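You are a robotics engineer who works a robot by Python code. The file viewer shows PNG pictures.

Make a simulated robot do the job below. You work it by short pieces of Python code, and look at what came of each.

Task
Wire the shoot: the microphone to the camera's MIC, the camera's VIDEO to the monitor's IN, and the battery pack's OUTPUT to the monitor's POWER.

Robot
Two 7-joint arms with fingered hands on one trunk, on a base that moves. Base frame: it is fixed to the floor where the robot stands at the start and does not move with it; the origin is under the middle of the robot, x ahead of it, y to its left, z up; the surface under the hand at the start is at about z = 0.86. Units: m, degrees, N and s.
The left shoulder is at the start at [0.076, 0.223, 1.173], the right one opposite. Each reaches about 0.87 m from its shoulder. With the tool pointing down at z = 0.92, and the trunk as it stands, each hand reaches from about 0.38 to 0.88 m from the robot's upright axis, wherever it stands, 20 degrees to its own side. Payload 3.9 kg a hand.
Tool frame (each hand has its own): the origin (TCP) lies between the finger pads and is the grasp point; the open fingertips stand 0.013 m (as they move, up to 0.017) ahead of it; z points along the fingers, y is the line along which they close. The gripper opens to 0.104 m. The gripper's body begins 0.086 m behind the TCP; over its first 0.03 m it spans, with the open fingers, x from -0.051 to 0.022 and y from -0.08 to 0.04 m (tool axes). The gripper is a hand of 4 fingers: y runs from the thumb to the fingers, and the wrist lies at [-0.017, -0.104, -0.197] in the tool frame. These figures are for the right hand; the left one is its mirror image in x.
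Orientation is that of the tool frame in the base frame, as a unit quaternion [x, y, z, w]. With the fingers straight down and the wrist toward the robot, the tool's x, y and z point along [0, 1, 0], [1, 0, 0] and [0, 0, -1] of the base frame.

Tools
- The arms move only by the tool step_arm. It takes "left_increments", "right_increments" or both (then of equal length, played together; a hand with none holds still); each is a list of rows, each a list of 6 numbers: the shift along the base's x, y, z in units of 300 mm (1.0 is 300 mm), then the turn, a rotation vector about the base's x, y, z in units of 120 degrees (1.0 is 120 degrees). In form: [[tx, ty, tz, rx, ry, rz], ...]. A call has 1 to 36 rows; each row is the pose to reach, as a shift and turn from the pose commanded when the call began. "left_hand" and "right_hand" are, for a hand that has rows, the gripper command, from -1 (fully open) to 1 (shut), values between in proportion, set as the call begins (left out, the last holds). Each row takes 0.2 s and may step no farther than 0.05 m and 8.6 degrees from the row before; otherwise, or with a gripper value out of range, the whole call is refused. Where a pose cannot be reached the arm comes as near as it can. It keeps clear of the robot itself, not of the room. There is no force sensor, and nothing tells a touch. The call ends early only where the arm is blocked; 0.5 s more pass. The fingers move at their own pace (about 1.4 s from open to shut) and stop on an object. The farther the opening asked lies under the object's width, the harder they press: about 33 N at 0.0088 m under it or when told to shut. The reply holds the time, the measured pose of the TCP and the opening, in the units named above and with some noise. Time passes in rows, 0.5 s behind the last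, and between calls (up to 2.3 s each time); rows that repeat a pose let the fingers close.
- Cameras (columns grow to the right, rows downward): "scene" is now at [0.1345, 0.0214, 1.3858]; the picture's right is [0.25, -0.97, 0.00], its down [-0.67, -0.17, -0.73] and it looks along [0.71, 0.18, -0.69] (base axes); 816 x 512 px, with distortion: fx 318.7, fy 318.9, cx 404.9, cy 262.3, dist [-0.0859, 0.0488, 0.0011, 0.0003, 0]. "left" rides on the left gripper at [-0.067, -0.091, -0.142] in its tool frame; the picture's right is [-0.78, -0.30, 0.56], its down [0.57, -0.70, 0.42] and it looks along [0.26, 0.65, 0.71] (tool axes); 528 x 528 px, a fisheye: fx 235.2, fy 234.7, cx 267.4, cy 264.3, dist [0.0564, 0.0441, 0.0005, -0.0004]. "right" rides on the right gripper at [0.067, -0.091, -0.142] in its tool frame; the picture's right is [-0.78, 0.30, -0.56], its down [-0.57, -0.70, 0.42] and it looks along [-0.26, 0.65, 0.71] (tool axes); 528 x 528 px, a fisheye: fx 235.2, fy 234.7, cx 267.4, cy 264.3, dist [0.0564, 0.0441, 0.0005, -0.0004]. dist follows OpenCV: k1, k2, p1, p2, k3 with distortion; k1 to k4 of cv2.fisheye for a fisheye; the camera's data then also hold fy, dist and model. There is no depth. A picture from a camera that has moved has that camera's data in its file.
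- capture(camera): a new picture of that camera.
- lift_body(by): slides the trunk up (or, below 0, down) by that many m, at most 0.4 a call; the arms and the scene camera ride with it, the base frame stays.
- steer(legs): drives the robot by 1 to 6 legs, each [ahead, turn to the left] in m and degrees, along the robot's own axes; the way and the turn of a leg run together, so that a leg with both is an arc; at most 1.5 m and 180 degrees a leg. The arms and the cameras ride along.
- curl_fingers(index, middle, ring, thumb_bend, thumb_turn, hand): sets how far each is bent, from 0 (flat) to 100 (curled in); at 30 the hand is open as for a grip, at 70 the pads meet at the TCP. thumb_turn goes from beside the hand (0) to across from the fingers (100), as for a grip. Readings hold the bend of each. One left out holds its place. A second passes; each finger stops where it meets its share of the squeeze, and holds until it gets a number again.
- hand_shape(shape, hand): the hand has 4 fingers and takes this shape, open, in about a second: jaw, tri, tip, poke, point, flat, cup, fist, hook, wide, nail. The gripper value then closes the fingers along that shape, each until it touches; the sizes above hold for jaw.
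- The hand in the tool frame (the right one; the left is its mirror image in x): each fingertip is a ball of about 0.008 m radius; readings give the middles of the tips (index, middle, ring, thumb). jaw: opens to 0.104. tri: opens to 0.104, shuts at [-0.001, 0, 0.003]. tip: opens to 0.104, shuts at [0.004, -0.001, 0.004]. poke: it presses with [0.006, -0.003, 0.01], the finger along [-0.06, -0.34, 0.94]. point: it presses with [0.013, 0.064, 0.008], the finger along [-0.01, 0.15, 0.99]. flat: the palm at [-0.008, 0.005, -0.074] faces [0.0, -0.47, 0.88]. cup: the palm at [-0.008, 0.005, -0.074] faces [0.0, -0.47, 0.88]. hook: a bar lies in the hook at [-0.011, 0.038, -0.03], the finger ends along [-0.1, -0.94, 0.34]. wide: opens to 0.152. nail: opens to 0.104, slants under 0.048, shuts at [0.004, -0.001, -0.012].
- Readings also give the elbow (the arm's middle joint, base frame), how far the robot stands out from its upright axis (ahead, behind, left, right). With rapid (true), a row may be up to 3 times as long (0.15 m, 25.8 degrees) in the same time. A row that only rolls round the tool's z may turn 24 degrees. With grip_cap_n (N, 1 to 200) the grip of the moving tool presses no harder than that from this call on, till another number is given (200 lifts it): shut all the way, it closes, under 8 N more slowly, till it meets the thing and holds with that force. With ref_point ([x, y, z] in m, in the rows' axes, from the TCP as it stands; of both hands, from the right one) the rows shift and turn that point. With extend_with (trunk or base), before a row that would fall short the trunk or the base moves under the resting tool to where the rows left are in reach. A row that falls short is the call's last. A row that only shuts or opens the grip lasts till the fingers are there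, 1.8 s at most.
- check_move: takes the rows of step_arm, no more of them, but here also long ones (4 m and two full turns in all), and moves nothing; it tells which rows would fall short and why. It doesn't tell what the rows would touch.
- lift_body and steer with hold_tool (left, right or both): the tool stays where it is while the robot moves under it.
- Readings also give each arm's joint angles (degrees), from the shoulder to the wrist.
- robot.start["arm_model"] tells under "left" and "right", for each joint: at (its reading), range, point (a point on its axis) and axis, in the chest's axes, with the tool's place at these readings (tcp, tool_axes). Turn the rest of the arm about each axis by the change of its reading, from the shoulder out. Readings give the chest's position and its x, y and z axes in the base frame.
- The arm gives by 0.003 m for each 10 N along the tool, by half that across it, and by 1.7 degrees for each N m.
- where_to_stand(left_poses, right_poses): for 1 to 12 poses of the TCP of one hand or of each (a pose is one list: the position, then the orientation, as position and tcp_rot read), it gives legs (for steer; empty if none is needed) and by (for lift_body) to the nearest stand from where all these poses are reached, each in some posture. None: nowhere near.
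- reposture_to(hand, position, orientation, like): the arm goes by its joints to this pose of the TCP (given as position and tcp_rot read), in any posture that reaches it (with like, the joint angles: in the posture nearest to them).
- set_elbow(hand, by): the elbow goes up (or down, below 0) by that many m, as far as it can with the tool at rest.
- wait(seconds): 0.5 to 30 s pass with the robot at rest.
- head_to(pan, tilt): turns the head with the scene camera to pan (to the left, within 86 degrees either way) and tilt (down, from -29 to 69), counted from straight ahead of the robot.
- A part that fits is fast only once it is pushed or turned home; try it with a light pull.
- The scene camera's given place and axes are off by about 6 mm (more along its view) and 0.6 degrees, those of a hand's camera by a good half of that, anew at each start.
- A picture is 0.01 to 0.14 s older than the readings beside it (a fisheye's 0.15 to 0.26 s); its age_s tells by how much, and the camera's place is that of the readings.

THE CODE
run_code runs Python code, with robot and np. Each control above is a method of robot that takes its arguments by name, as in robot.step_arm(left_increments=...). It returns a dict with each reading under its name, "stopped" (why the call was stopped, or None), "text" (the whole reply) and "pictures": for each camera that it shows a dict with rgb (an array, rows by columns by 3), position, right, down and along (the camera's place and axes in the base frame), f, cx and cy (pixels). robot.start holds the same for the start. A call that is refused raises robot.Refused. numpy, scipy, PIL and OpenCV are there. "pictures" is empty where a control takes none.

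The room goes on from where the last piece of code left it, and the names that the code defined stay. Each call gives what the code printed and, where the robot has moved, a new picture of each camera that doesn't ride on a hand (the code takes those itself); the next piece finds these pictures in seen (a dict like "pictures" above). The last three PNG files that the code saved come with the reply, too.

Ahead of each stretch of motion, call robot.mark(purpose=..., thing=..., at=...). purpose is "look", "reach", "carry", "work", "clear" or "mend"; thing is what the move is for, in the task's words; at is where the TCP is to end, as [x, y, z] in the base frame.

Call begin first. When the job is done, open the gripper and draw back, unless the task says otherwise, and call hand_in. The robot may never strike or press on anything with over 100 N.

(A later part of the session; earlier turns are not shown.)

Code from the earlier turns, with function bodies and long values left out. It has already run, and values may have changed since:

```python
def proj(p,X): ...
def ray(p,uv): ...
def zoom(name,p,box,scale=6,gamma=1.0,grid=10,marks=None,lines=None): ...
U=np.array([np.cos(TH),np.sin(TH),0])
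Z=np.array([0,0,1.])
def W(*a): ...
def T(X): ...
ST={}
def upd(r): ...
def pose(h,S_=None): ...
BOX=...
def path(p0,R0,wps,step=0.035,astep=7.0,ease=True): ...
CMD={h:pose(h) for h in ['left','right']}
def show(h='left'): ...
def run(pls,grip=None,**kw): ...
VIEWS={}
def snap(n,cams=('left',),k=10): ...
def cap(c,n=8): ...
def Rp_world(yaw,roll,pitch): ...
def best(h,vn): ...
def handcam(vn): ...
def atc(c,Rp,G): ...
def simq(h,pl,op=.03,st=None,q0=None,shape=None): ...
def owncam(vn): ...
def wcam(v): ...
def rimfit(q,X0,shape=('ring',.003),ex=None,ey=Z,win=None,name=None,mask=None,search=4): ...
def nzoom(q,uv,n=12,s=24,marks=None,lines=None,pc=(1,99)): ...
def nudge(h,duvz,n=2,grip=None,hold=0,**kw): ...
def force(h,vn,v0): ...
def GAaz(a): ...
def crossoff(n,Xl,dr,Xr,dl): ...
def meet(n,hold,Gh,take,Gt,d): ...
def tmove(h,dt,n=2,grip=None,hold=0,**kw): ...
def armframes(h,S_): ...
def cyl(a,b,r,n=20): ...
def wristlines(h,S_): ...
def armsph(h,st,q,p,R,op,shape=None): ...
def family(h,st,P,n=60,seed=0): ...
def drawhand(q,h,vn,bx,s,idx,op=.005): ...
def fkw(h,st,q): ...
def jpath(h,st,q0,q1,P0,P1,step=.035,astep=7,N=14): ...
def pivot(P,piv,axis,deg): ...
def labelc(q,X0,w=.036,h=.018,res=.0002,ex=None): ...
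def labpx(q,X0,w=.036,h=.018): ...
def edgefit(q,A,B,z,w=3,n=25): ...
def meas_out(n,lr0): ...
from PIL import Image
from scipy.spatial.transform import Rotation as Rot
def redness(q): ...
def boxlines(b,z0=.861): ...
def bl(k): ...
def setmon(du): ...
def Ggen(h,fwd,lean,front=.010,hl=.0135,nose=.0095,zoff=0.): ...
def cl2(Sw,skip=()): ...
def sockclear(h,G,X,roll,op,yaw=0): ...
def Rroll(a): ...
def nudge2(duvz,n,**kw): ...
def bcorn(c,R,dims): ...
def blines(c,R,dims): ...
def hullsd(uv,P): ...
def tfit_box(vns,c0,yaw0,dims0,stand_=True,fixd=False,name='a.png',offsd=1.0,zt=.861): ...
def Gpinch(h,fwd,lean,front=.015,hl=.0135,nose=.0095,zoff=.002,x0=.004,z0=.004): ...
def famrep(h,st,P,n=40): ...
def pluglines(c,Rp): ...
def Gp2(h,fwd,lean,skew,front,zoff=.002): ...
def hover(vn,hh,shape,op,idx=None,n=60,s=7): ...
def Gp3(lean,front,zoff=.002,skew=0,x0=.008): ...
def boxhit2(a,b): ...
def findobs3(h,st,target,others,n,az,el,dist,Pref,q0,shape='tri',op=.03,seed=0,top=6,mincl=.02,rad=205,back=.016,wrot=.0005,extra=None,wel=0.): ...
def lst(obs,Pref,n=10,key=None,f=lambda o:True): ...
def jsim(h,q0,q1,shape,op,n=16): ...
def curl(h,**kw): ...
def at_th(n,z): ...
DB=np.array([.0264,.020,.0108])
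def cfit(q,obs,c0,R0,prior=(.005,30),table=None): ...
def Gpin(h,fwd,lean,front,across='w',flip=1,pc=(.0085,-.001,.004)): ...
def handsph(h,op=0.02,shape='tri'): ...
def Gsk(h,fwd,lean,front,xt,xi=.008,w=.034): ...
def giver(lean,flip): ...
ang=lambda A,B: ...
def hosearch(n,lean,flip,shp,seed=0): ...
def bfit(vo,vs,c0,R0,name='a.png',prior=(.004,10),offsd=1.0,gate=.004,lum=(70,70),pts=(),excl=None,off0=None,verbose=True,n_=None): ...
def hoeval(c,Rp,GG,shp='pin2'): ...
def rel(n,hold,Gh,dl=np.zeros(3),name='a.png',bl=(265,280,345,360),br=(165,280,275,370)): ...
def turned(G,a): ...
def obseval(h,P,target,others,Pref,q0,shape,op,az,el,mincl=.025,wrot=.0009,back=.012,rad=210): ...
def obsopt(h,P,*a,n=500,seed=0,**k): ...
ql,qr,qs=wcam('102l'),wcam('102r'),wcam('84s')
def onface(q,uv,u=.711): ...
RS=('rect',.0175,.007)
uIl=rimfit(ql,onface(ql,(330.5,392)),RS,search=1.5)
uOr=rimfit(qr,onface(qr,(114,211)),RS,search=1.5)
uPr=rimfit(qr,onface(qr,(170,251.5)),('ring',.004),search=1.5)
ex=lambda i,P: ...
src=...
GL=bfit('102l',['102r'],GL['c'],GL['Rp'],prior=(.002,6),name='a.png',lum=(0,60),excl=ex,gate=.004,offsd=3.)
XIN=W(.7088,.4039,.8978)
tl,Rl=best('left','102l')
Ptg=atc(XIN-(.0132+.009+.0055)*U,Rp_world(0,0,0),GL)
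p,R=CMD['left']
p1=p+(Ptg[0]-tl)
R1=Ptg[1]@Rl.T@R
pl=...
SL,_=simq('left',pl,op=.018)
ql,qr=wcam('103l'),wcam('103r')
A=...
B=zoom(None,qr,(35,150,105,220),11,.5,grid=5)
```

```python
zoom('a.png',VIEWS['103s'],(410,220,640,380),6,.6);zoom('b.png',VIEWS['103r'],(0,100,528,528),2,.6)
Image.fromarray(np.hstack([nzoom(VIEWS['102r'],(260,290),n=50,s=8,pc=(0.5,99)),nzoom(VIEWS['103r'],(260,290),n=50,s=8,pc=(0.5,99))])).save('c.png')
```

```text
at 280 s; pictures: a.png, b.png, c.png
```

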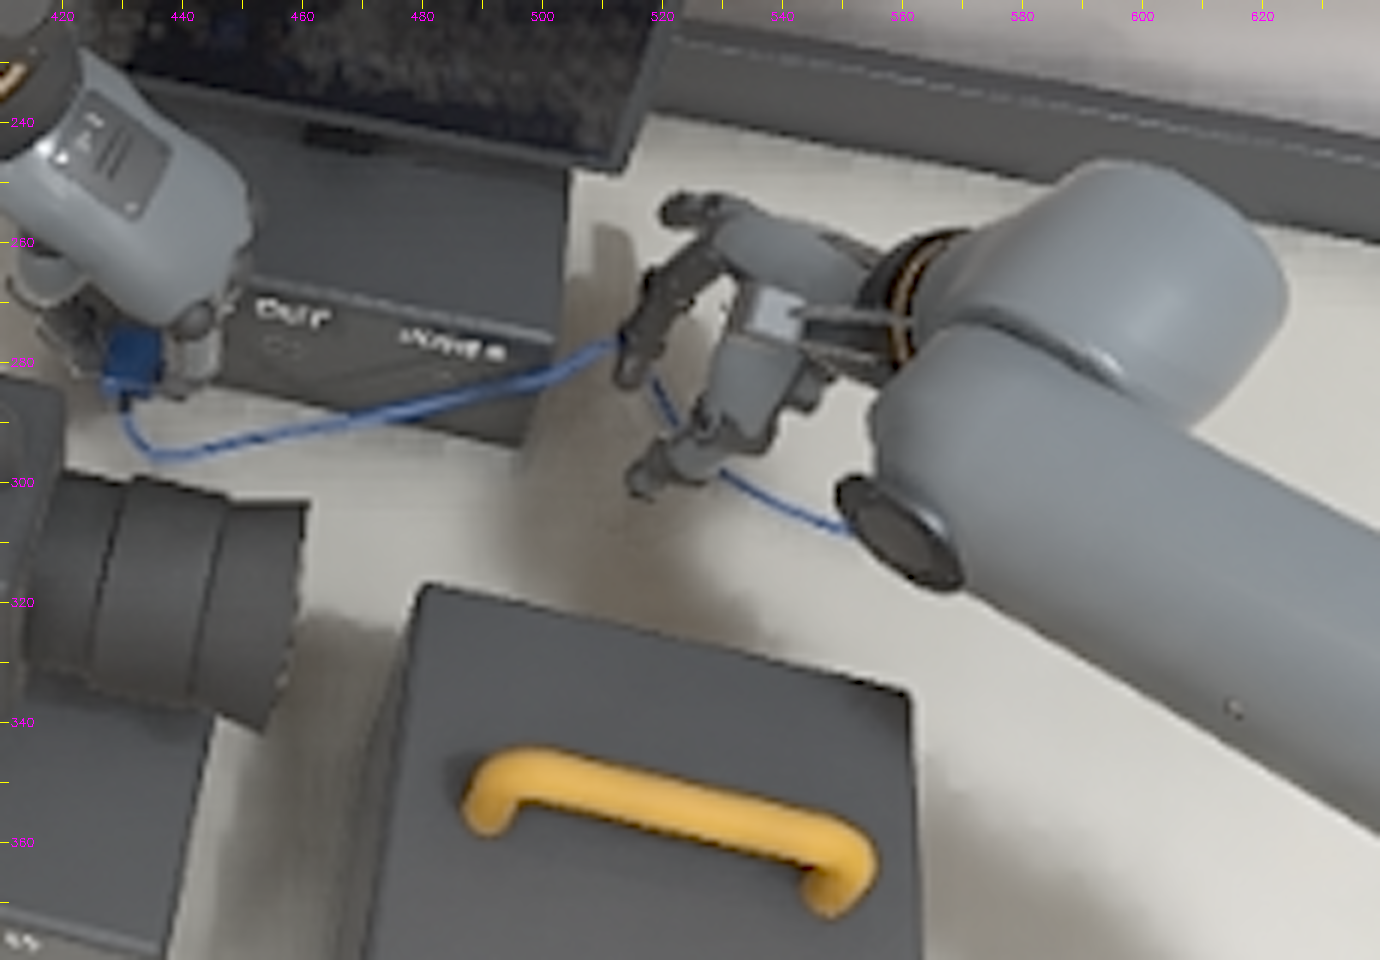

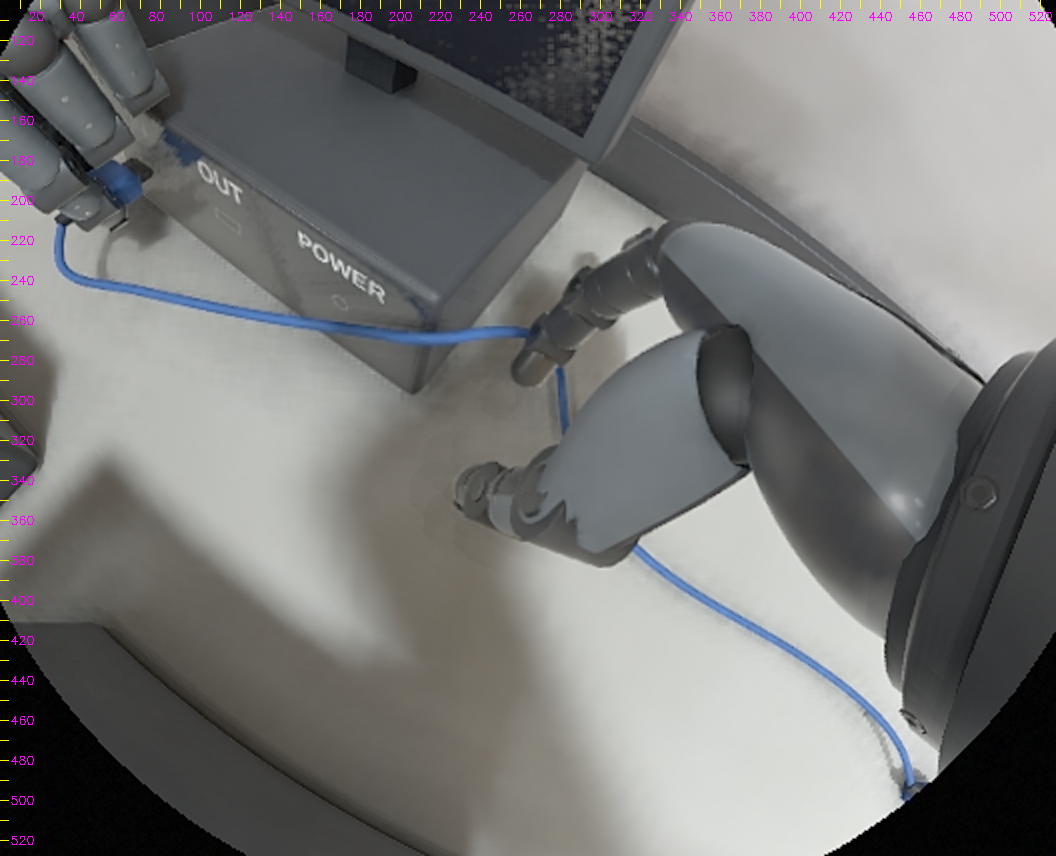

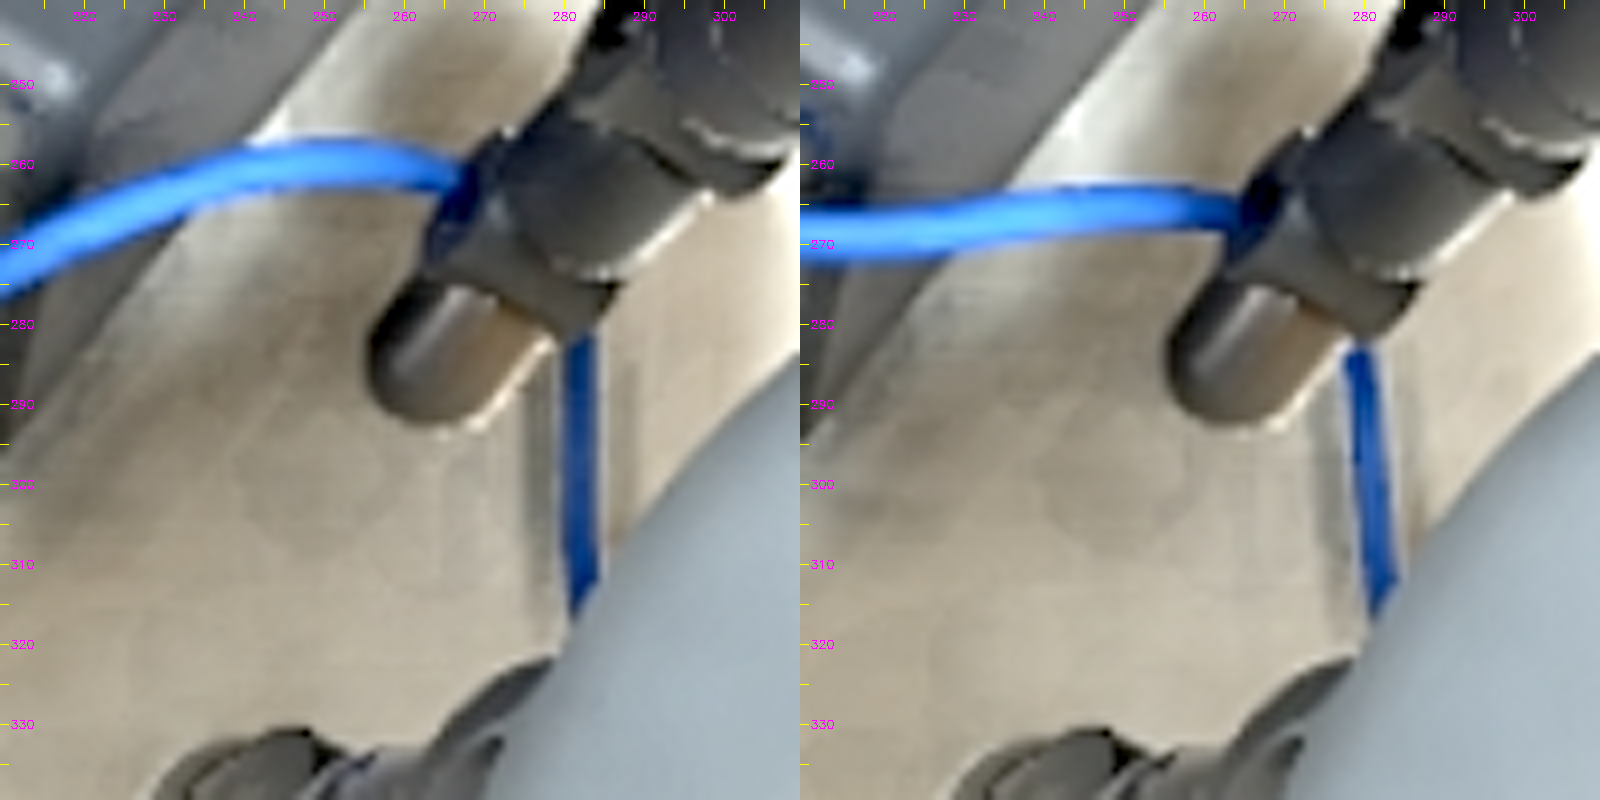

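```python
snap('103',('left','right'),k=12);print(ST['left_bend'],ST['left_fingertips'],ST['time_s'])
ex=lambda i,P:(((P[:,0]>286)&(P[:,1]<294))|(P[:,1]>305.5)|(P[:,1]<284)) if i==0 else ((P[:,0]>60)&(P[:,1]<190.5))|((P[:,0]<62)&(P[:,1]>186))|(P[:,1]>202)
G_=dict(GL);Rr_=Rot.from_rotvec(GL['Rp'][:,2]*np.radians(8)).as_matrix()
GL3=bfit('103l',['103r'],GL['c']+[.002,.001,-.002],Rr_@GL['Rp'],prior=(.003,8),name='a.png',lum=(0,40),excl=ex,gate=.004,offsd=3.,off0=[-1.3,.4],pts=[(0,(-1,1,1),(291,299.5))])
for i in(0,3): print((GL3['Rp'].T@(np.array(ST['left_fingertips'][i])-GL3['c'])*1e3).round(1))
Image.fromarray(np.hstack([nzoom(VIEWS['102l'],(288,305),n=33,s=12,pc=(1,80)),nzoom(VIEWS['103l'],(288,305),n=33,s=12,pc=(1,80))])).save('b.png')
force('left','103l',['102l'])
```

```text
[61.0, 100.0, 100.0, 65.0, 93.0] [[-0.0082, 0.0171, 0.0057], [0.0123, -0.0068, -0.0566], [0.0303, -0.0094, -0.0606], [-0.0123, -0.0137, 0.003]] 277.0
c [-4.4  1.8  8.8] moved (plug axes) [ 0.9 -0.6 -0. ] turned [ 13.4 -14.9  -4. ] off [ 0.2 -0.4] | world [0.6834 0.4032 0.8994] yaw,roll,pitch [  2.2 -14.1  14.5]
[ -7.7 -12.6   6.3]
[-3.8 17.9  1.1]
reading [ 0.0009  0.0025 -0.0007] cam [ 0.0019 -0.0004 -0.0018] base [ 0.0012 -0.0008 -0.0001] give mm [ 0.2  1.8 -1.1] F [ 0. 12. -4.] tool z [ 0.29 -0.   -0.96]
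at 283 s; pictures: a.png, b.png
```

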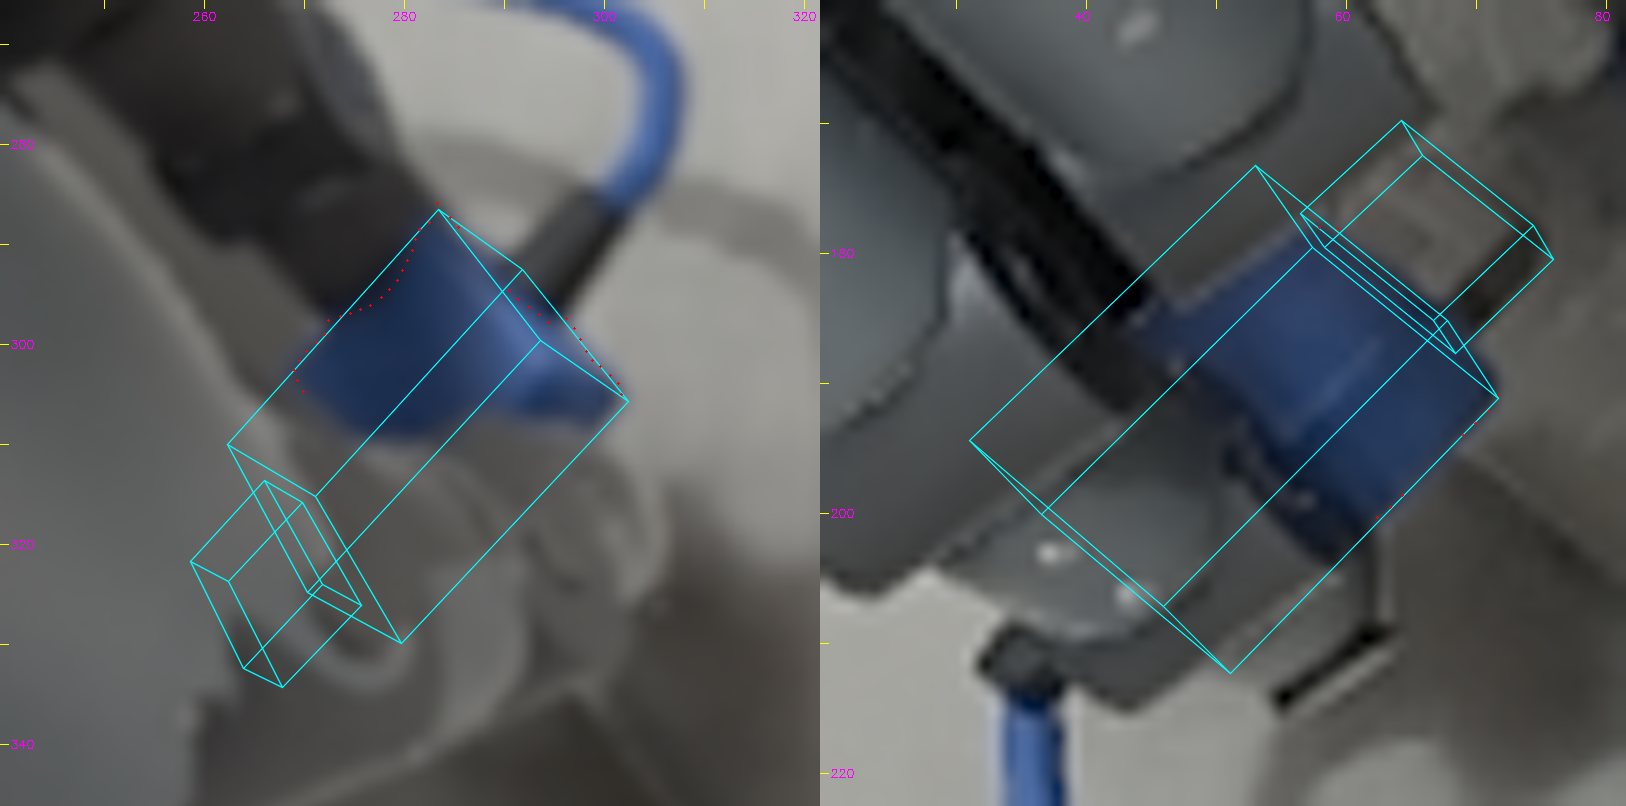

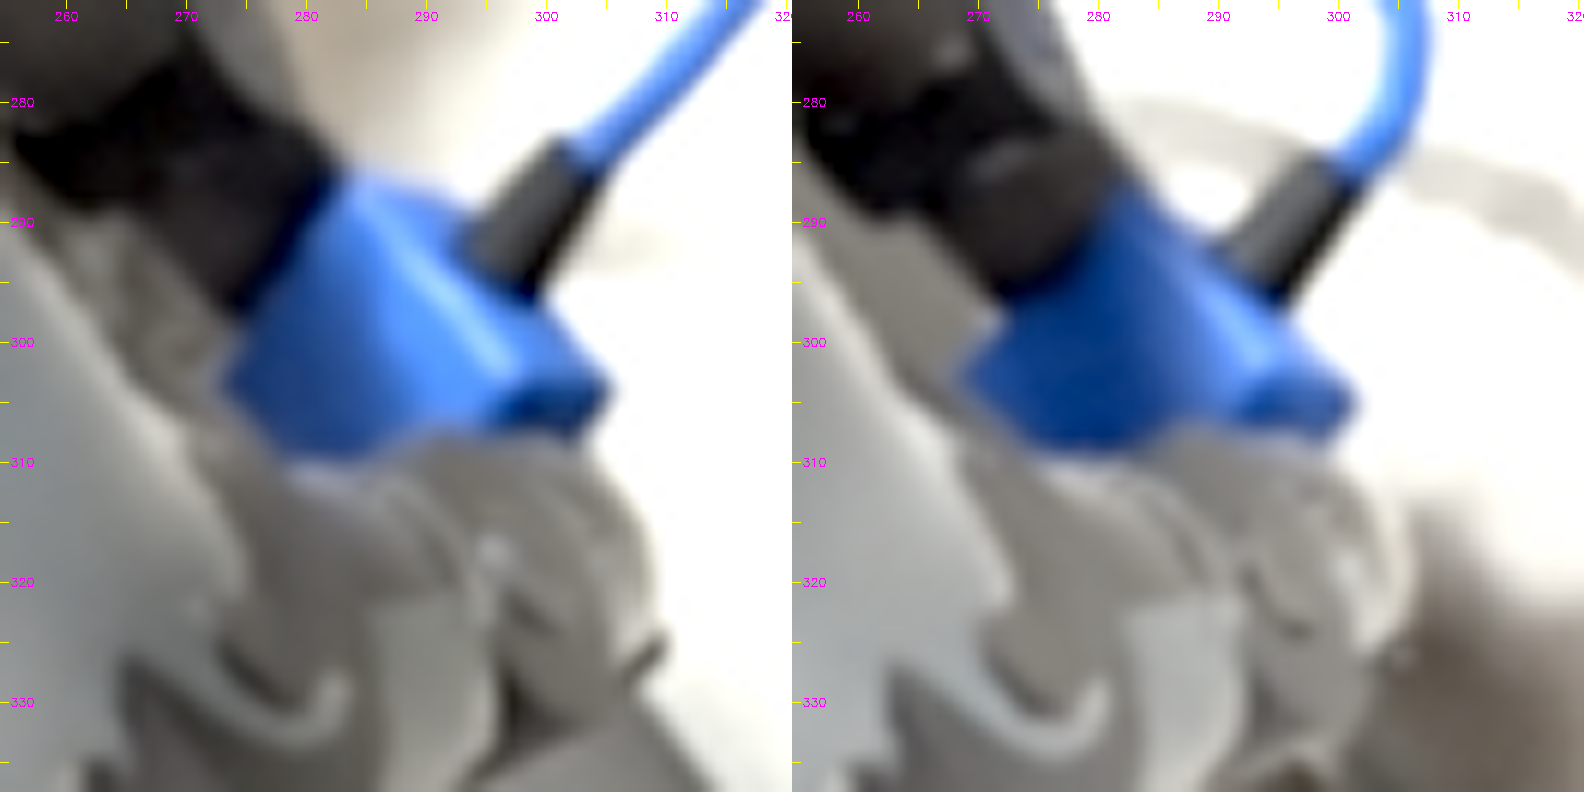

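```python
def fresh():
    r=robot.capture(camera='left');upd(r);return r
r=fresh();print(r['text'][:900])
snap('104',('left','right','scene'),k=4)
r=fresh();print(ST['time_s'],ST['left_bend'],ST['left_fingertips'])
Image.fromarray(np.hstack([nzoom(VIEWS['104l'],(288,305),n=33,s=12,pc=(1,80)),nzoom(VIEWS['104r'],(55,195),n=33,s=12,pc=(1,99))])).save('b.png')
zoom('a.png',VIEWS['104r'],(0,100,528,528),2,.6);
```

```text
taken
277.0 [61.0, 100.0, 100.0, 65.0, 93.0] [[-0.0082, 0.0171, 0.0057], [0.0123, -0.0068, -0.0566], [0.0303, -0.0094, -0.0606], [-0.0123, -0.0137, 0.003]]
at 286 s; pictures: b.png, a.png
```

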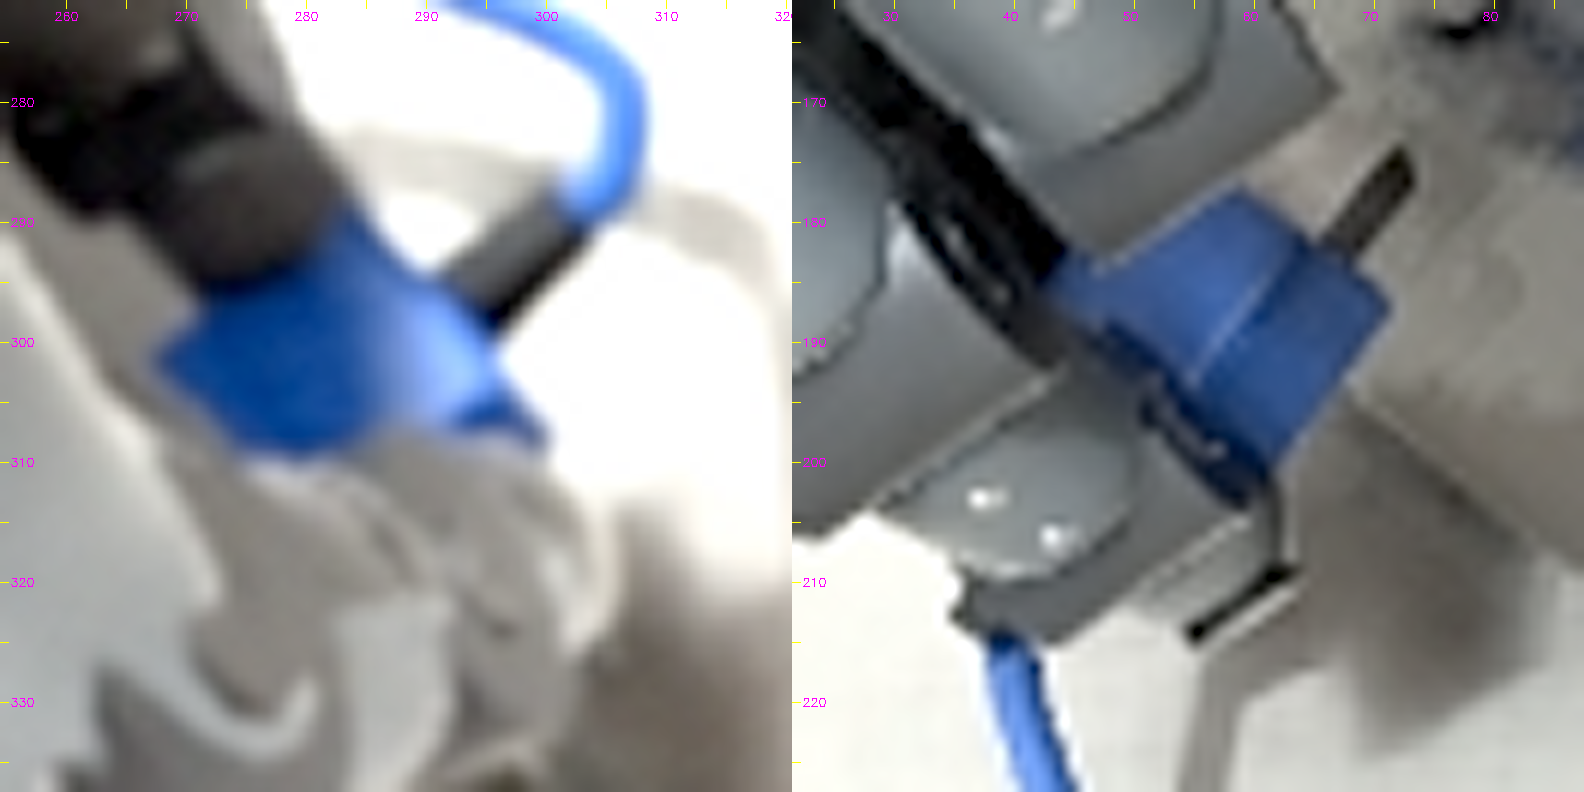

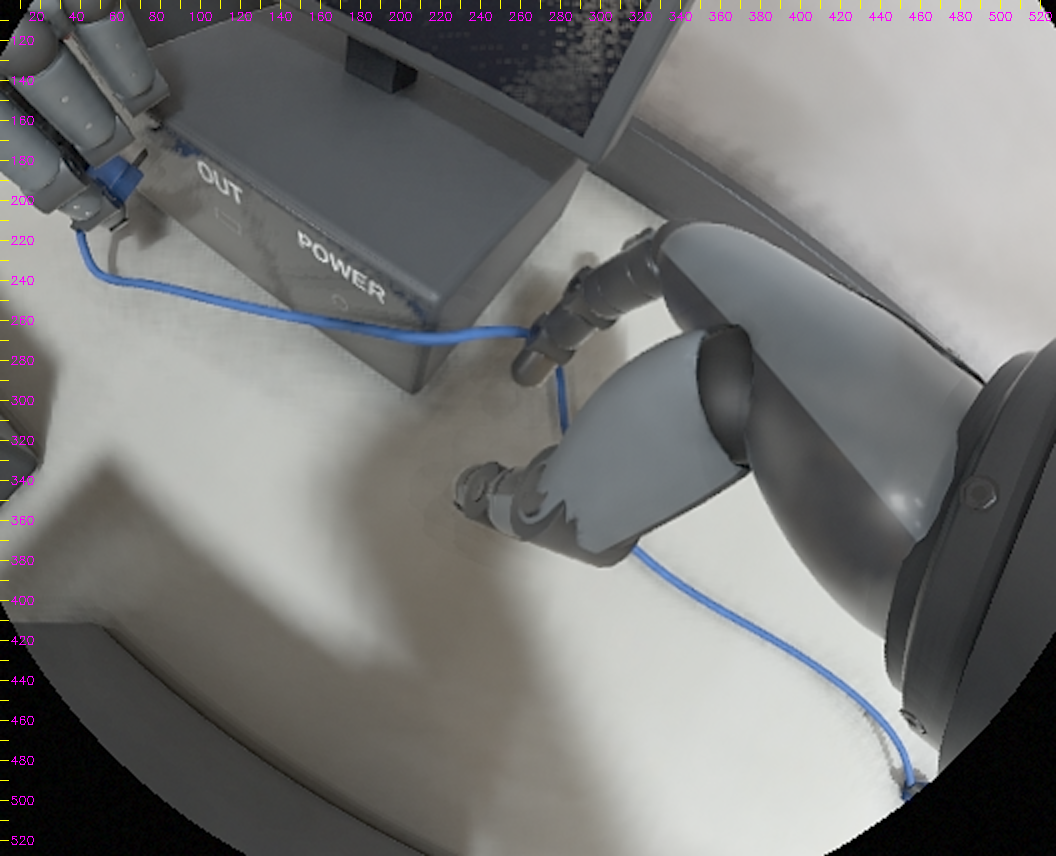

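```python
robot.mark(purpose='mend',thing='blue lead (free it from the right index)',at=list(CMD['right'][0]+Z*.035))
nudge('right',(0,0,35),2)
snap('105',('left','right'),k=3)
print(ST['time_s'],ST['left_bend'],ST['left_fingertips'])
Image.fromarray(np.hstack([nzoom(VIEWS['105l'],(288,305),n=33,s=12,pc=(1,80)),zoom(None,VIEWS['105r'],(10,160,76,226),12,.6)])).save('b.png')
zoom('a.png',VIEWS['105r'],(0,100,528,528),2,.6);
```

```text
right t 287.3 uvz [0.7058 0.1918 0.9336] err mm [-1.4  1.5  0.4] rot err [-0.02  0.17  0.08] open 0.0387 q [44.9, 51.7, -62.3, 95.1, 47.5, -44.1, 55.5] elbow [ 0.34 -0.09  1.19] chest z 1.3022
["right joints allow a turn about the tool's z of: [120.0, -90.0]"]
287.3 [61.0, 100.0, 100.0, 65.0, 93.0] [[-0.0082, 0.0171, 0.0057], [0.0123, -0.0068, -0.0566], [0.0303, -0.0094, -0.0606], [-0.0123, -0.0137, 0.003]]
at 288 s; pictures: scene, b.png, a.png
```

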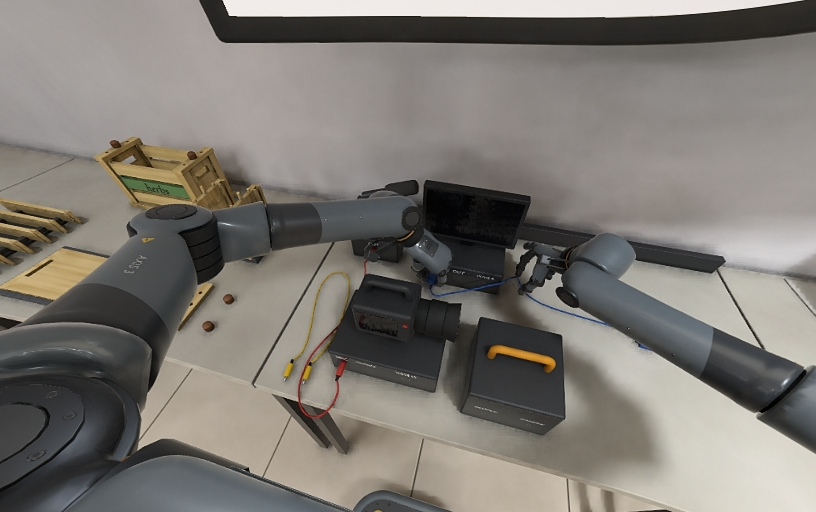

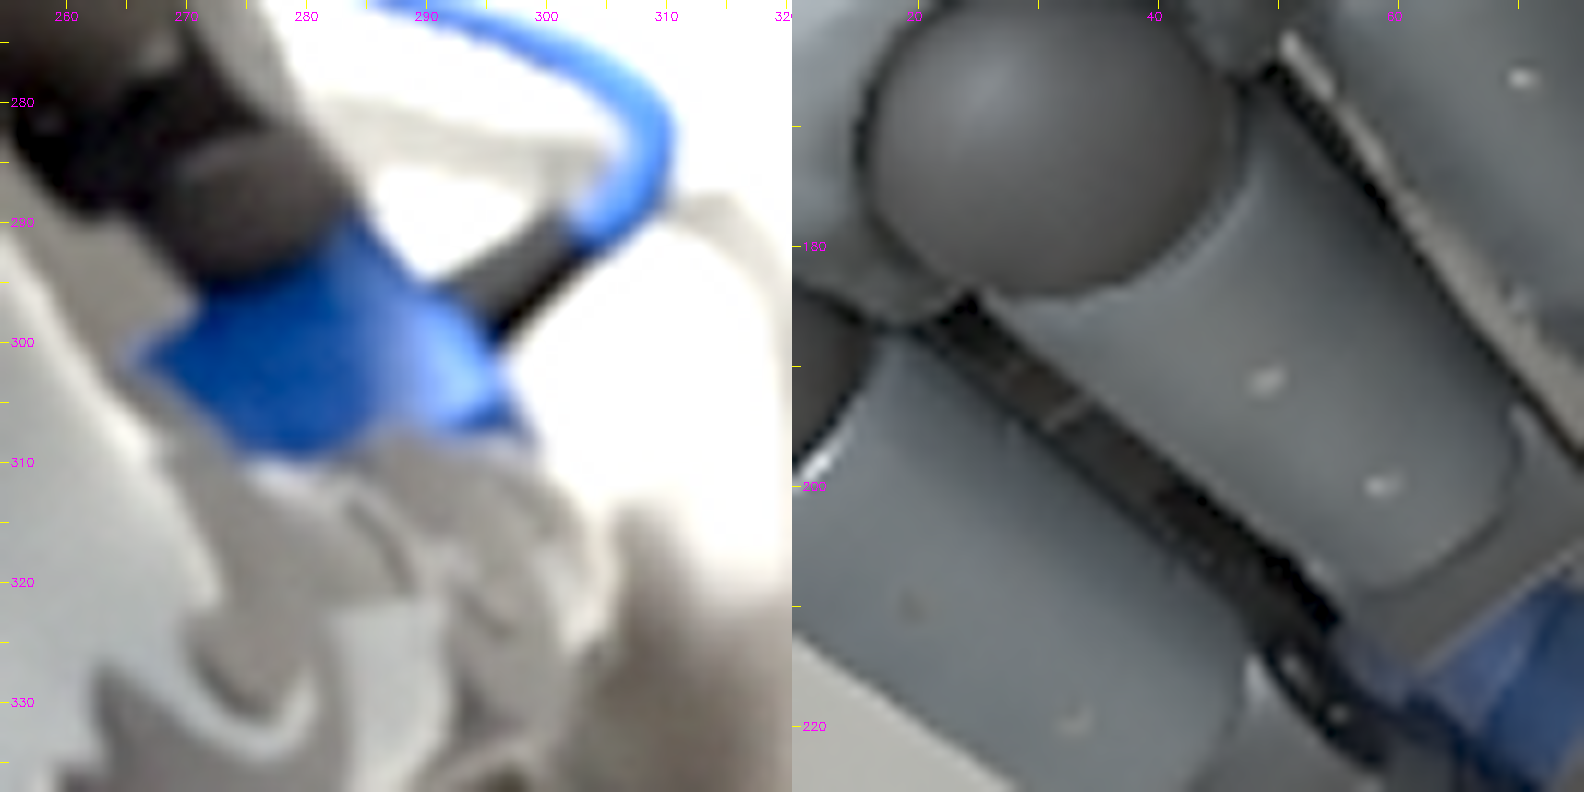

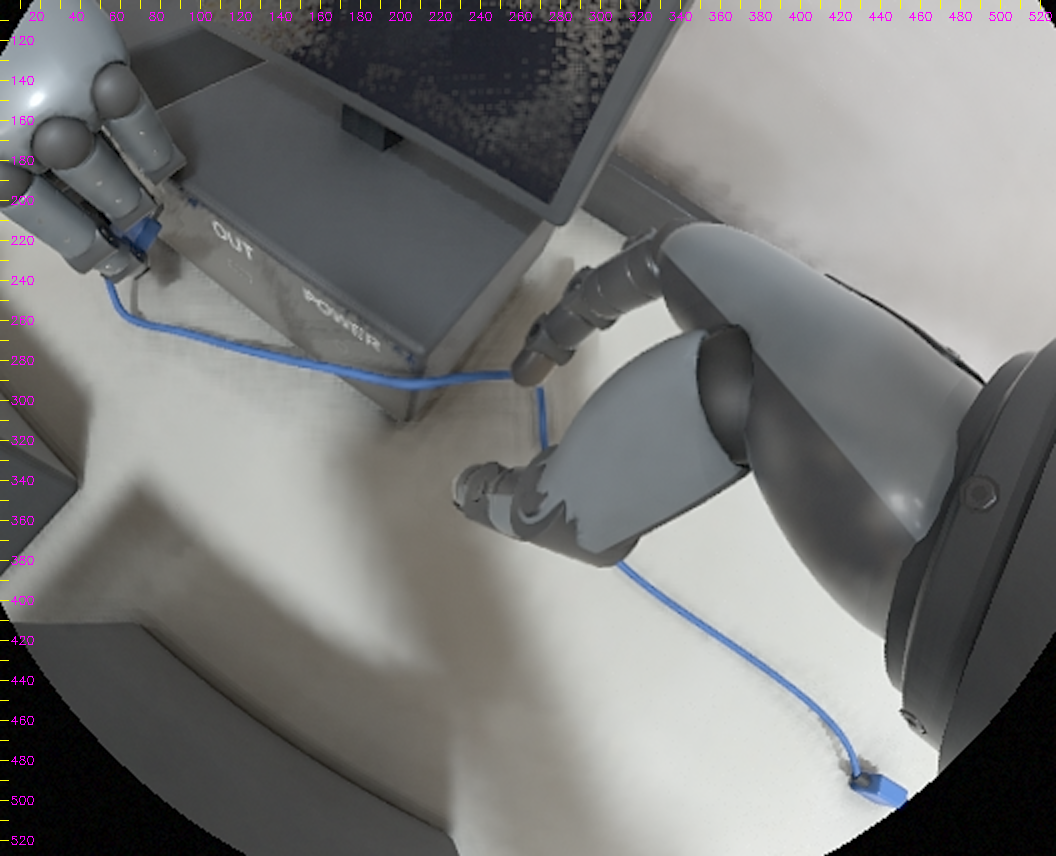

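```python
import inspect
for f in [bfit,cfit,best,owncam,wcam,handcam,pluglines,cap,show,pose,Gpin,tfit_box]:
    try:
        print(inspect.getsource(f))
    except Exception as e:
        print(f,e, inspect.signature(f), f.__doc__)
print(GL, DB)
print({k:v for k,v in ST.items()})
snap('106',('left','right','scene'),6)
Image.fromarray(np.hstack([zoom(None,VIEWS['106l'],(0,0,528,528),1.5,.7,grid=0),zoom(None,VIEWS['106r'],(0,0,528,528),1.5,.7,grid=0)])).save('a.png')
zoom('b.png',VIEWS['106s'],(0,0,816,512),2,.8,grid=0);
```

```text
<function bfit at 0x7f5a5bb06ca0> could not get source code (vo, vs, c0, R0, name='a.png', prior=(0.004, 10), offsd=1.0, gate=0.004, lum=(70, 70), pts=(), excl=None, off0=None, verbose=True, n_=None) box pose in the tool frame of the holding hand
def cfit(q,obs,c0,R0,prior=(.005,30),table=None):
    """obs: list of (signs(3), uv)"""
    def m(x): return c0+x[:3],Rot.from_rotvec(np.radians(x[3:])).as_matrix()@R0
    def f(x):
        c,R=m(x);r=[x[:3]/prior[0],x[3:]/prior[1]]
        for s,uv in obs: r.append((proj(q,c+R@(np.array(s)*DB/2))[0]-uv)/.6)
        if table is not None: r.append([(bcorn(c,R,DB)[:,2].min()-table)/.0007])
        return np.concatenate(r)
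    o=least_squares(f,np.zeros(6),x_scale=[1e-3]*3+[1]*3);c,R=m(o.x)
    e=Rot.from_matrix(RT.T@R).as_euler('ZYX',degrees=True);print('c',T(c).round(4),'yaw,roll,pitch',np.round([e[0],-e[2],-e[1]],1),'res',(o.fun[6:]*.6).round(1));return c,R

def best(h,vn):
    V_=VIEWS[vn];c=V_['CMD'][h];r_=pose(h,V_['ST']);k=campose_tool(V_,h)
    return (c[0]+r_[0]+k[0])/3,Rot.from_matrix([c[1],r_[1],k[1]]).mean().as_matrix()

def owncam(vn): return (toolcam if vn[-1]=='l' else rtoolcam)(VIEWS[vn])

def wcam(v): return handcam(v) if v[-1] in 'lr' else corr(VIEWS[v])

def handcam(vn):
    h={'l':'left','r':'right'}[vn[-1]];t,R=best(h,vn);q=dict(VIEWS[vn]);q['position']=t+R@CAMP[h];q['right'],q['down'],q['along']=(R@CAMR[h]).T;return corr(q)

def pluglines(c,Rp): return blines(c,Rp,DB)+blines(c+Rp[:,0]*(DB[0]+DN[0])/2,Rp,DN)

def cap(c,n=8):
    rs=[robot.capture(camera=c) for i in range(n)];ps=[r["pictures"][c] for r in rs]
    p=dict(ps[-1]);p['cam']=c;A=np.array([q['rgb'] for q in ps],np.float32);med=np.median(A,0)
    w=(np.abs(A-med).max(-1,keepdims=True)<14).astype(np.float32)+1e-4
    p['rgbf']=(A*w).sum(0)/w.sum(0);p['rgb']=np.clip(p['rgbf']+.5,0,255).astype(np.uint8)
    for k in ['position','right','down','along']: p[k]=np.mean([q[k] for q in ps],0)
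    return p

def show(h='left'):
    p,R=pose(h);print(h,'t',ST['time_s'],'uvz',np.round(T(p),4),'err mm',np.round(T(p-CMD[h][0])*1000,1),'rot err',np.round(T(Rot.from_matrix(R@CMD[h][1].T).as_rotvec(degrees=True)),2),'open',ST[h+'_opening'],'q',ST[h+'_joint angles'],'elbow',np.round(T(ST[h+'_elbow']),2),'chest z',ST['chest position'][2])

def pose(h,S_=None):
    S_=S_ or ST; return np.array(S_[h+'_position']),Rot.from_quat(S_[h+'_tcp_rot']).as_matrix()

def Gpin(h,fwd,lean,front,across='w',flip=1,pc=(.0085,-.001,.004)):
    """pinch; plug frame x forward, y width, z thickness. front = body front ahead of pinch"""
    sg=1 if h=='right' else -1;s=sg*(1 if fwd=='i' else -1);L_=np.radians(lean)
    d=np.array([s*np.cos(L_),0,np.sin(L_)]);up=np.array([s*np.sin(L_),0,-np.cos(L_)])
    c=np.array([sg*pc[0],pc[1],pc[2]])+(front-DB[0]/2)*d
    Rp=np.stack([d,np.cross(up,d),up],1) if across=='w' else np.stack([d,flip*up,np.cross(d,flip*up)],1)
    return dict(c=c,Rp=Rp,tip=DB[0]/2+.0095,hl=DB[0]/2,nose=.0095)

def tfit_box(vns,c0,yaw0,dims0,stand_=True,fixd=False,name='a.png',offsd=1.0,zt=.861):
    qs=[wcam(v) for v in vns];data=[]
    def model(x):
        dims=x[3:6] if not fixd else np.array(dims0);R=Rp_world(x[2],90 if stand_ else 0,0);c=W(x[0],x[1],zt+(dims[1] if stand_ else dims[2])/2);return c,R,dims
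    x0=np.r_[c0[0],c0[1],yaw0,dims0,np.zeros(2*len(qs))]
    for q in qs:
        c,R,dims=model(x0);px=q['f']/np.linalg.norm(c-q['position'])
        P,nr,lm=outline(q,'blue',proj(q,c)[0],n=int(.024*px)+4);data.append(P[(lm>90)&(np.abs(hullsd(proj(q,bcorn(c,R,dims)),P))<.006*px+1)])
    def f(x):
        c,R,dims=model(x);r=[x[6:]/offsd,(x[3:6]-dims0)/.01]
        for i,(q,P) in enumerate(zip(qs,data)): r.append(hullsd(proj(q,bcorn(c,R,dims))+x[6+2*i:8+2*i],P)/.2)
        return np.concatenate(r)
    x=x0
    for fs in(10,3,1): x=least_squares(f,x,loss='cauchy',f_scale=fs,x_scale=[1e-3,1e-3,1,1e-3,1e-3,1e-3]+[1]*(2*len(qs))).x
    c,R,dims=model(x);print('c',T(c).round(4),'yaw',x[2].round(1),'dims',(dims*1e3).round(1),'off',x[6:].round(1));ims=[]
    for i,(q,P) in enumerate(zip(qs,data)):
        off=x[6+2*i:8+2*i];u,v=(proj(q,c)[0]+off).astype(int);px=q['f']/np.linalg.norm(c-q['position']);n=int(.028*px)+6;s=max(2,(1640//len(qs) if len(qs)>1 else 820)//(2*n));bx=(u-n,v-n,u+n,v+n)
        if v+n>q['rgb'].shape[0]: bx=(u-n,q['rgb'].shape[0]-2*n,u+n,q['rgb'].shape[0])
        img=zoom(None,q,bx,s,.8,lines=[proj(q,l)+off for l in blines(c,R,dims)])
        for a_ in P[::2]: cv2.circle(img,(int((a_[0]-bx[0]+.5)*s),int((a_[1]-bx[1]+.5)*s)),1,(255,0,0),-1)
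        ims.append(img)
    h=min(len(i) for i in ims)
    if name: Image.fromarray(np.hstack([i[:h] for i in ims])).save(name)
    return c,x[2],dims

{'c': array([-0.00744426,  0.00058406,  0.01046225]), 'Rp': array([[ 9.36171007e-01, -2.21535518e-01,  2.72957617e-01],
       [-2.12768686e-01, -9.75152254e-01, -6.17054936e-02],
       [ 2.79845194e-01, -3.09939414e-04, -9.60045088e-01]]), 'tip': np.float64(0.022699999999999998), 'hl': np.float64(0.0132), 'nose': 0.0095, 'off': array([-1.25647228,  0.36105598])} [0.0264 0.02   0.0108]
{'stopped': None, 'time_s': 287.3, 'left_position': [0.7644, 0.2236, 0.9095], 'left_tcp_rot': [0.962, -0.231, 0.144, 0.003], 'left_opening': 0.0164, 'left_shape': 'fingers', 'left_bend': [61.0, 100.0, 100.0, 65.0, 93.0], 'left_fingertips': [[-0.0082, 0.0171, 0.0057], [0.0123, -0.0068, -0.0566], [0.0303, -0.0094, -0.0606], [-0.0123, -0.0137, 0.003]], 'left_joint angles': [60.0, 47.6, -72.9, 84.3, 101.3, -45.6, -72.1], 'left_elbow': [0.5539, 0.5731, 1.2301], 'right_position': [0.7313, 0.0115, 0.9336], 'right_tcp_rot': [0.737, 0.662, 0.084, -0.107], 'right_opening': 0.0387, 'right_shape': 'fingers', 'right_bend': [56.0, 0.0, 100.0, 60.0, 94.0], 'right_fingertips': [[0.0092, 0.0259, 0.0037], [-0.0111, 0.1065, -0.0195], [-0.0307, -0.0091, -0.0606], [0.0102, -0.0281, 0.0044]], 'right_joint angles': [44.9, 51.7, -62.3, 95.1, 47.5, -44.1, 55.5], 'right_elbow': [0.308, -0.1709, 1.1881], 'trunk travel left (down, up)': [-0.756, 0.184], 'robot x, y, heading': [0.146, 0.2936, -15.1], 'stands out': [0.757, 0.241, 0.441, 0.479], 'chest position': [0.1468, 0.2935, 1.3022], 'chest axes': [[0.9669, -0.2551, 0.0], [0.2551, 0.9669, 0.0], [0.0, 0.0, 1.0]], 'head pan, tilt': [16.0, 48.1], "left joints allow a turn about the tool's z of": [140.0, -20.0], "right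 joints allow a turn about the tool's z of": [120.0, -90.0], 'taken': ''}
at 291 s; pictures: a.png, b.png
```

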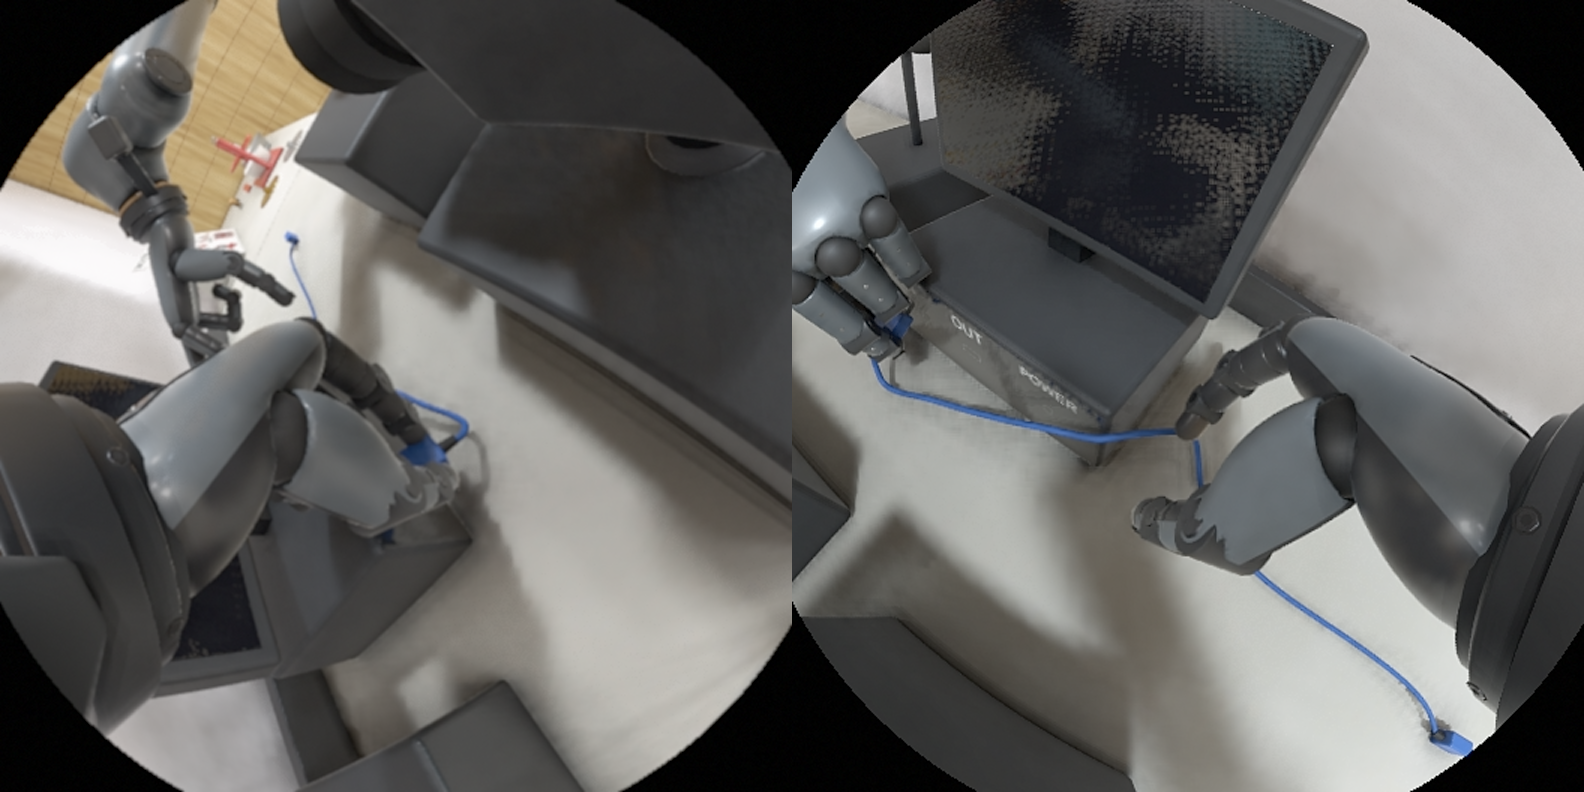

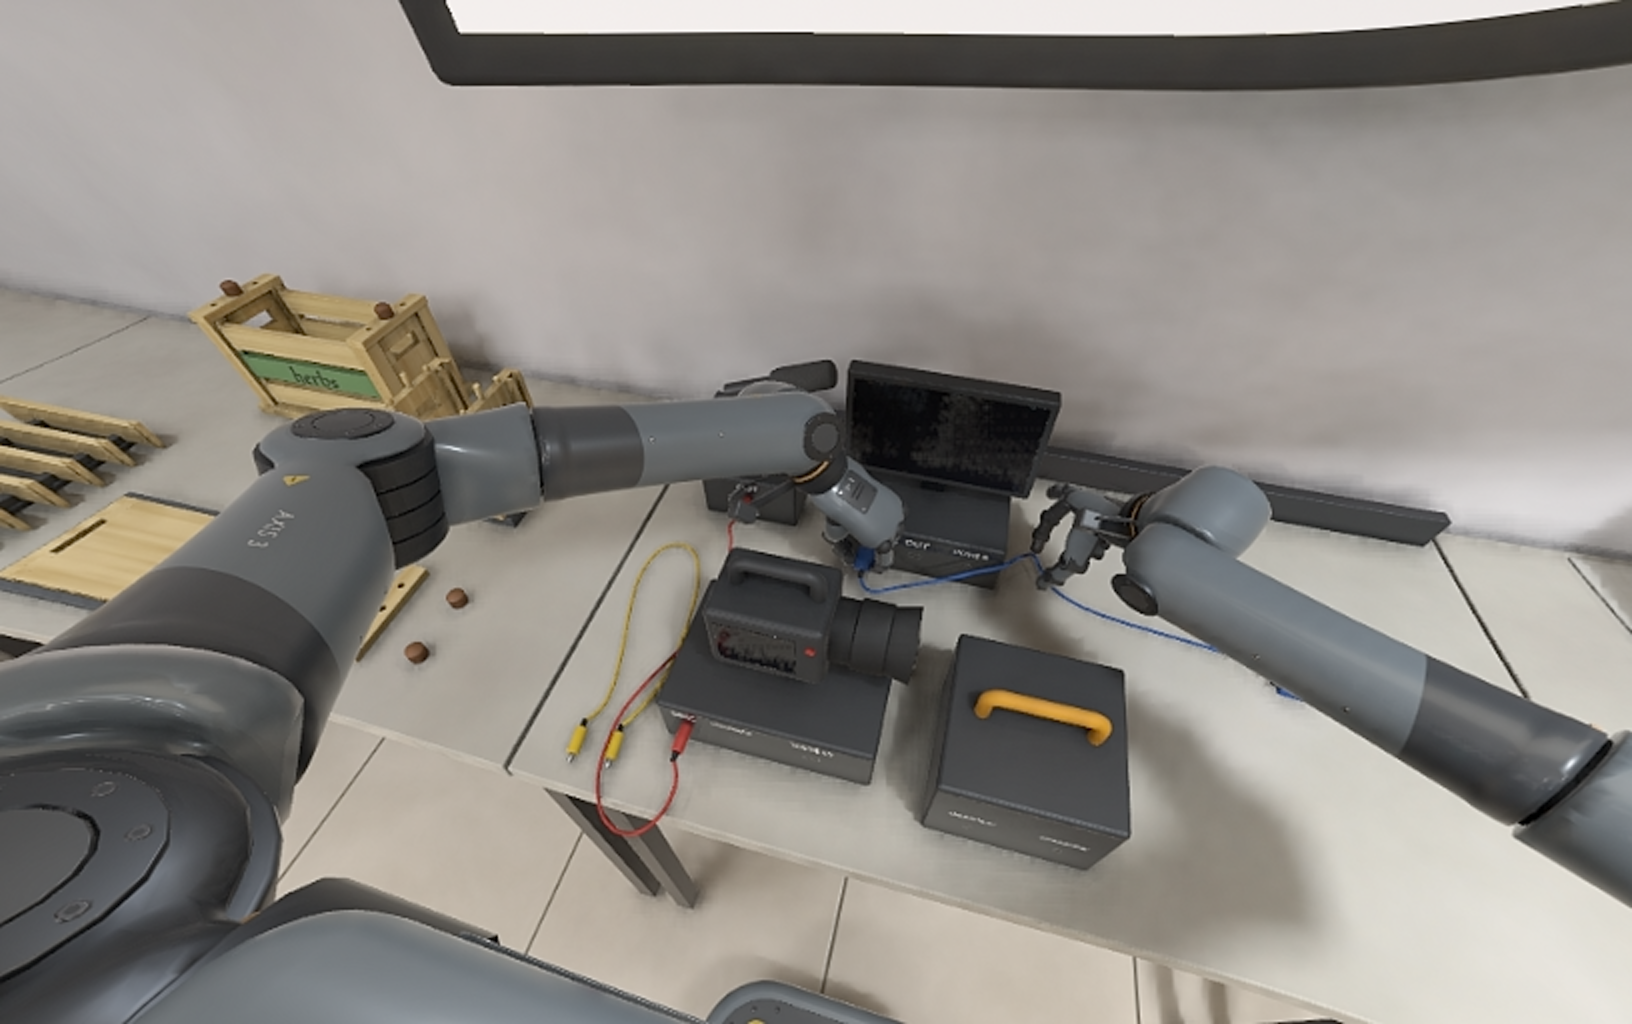

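```python
a=zoom(None,VIEWS['106l'],(250,260,330,340),7,.6,grid=5);b=zoom(None,VIEWS['106r'],(35,185,115,265),7,.6,grid=5);c=zoom(None,VIEWS['106s'],(412,262,452,302),14,.6,grid=5)
a2=zoom(None,VIEWS['105l'],(250,260,330,340),7,.6,grid=5);b2_=zoom(None,VIEWS['105r'],(35,185,115,265),7,.6,grid=5);a3=zoom(None,VIEWS['102l'],(250,260,330,340),7,.6,grid=5)
Image.fromarray(np.vstack([np.hstack([a,b,c]),np.hstack([a2,b2_,a3])])).save('a.png')
print(list(VIEWS.keys())[-20:])
```

```text
['99r', '100l', '100r', '101l', '101r', '101s', '102l', '102r', '102s', '103l', '103r', '103s', '104l', '104r', '104s', '105l', '105r', '106l', '106r', '106s']
at 291 s; pictures: a.png
```

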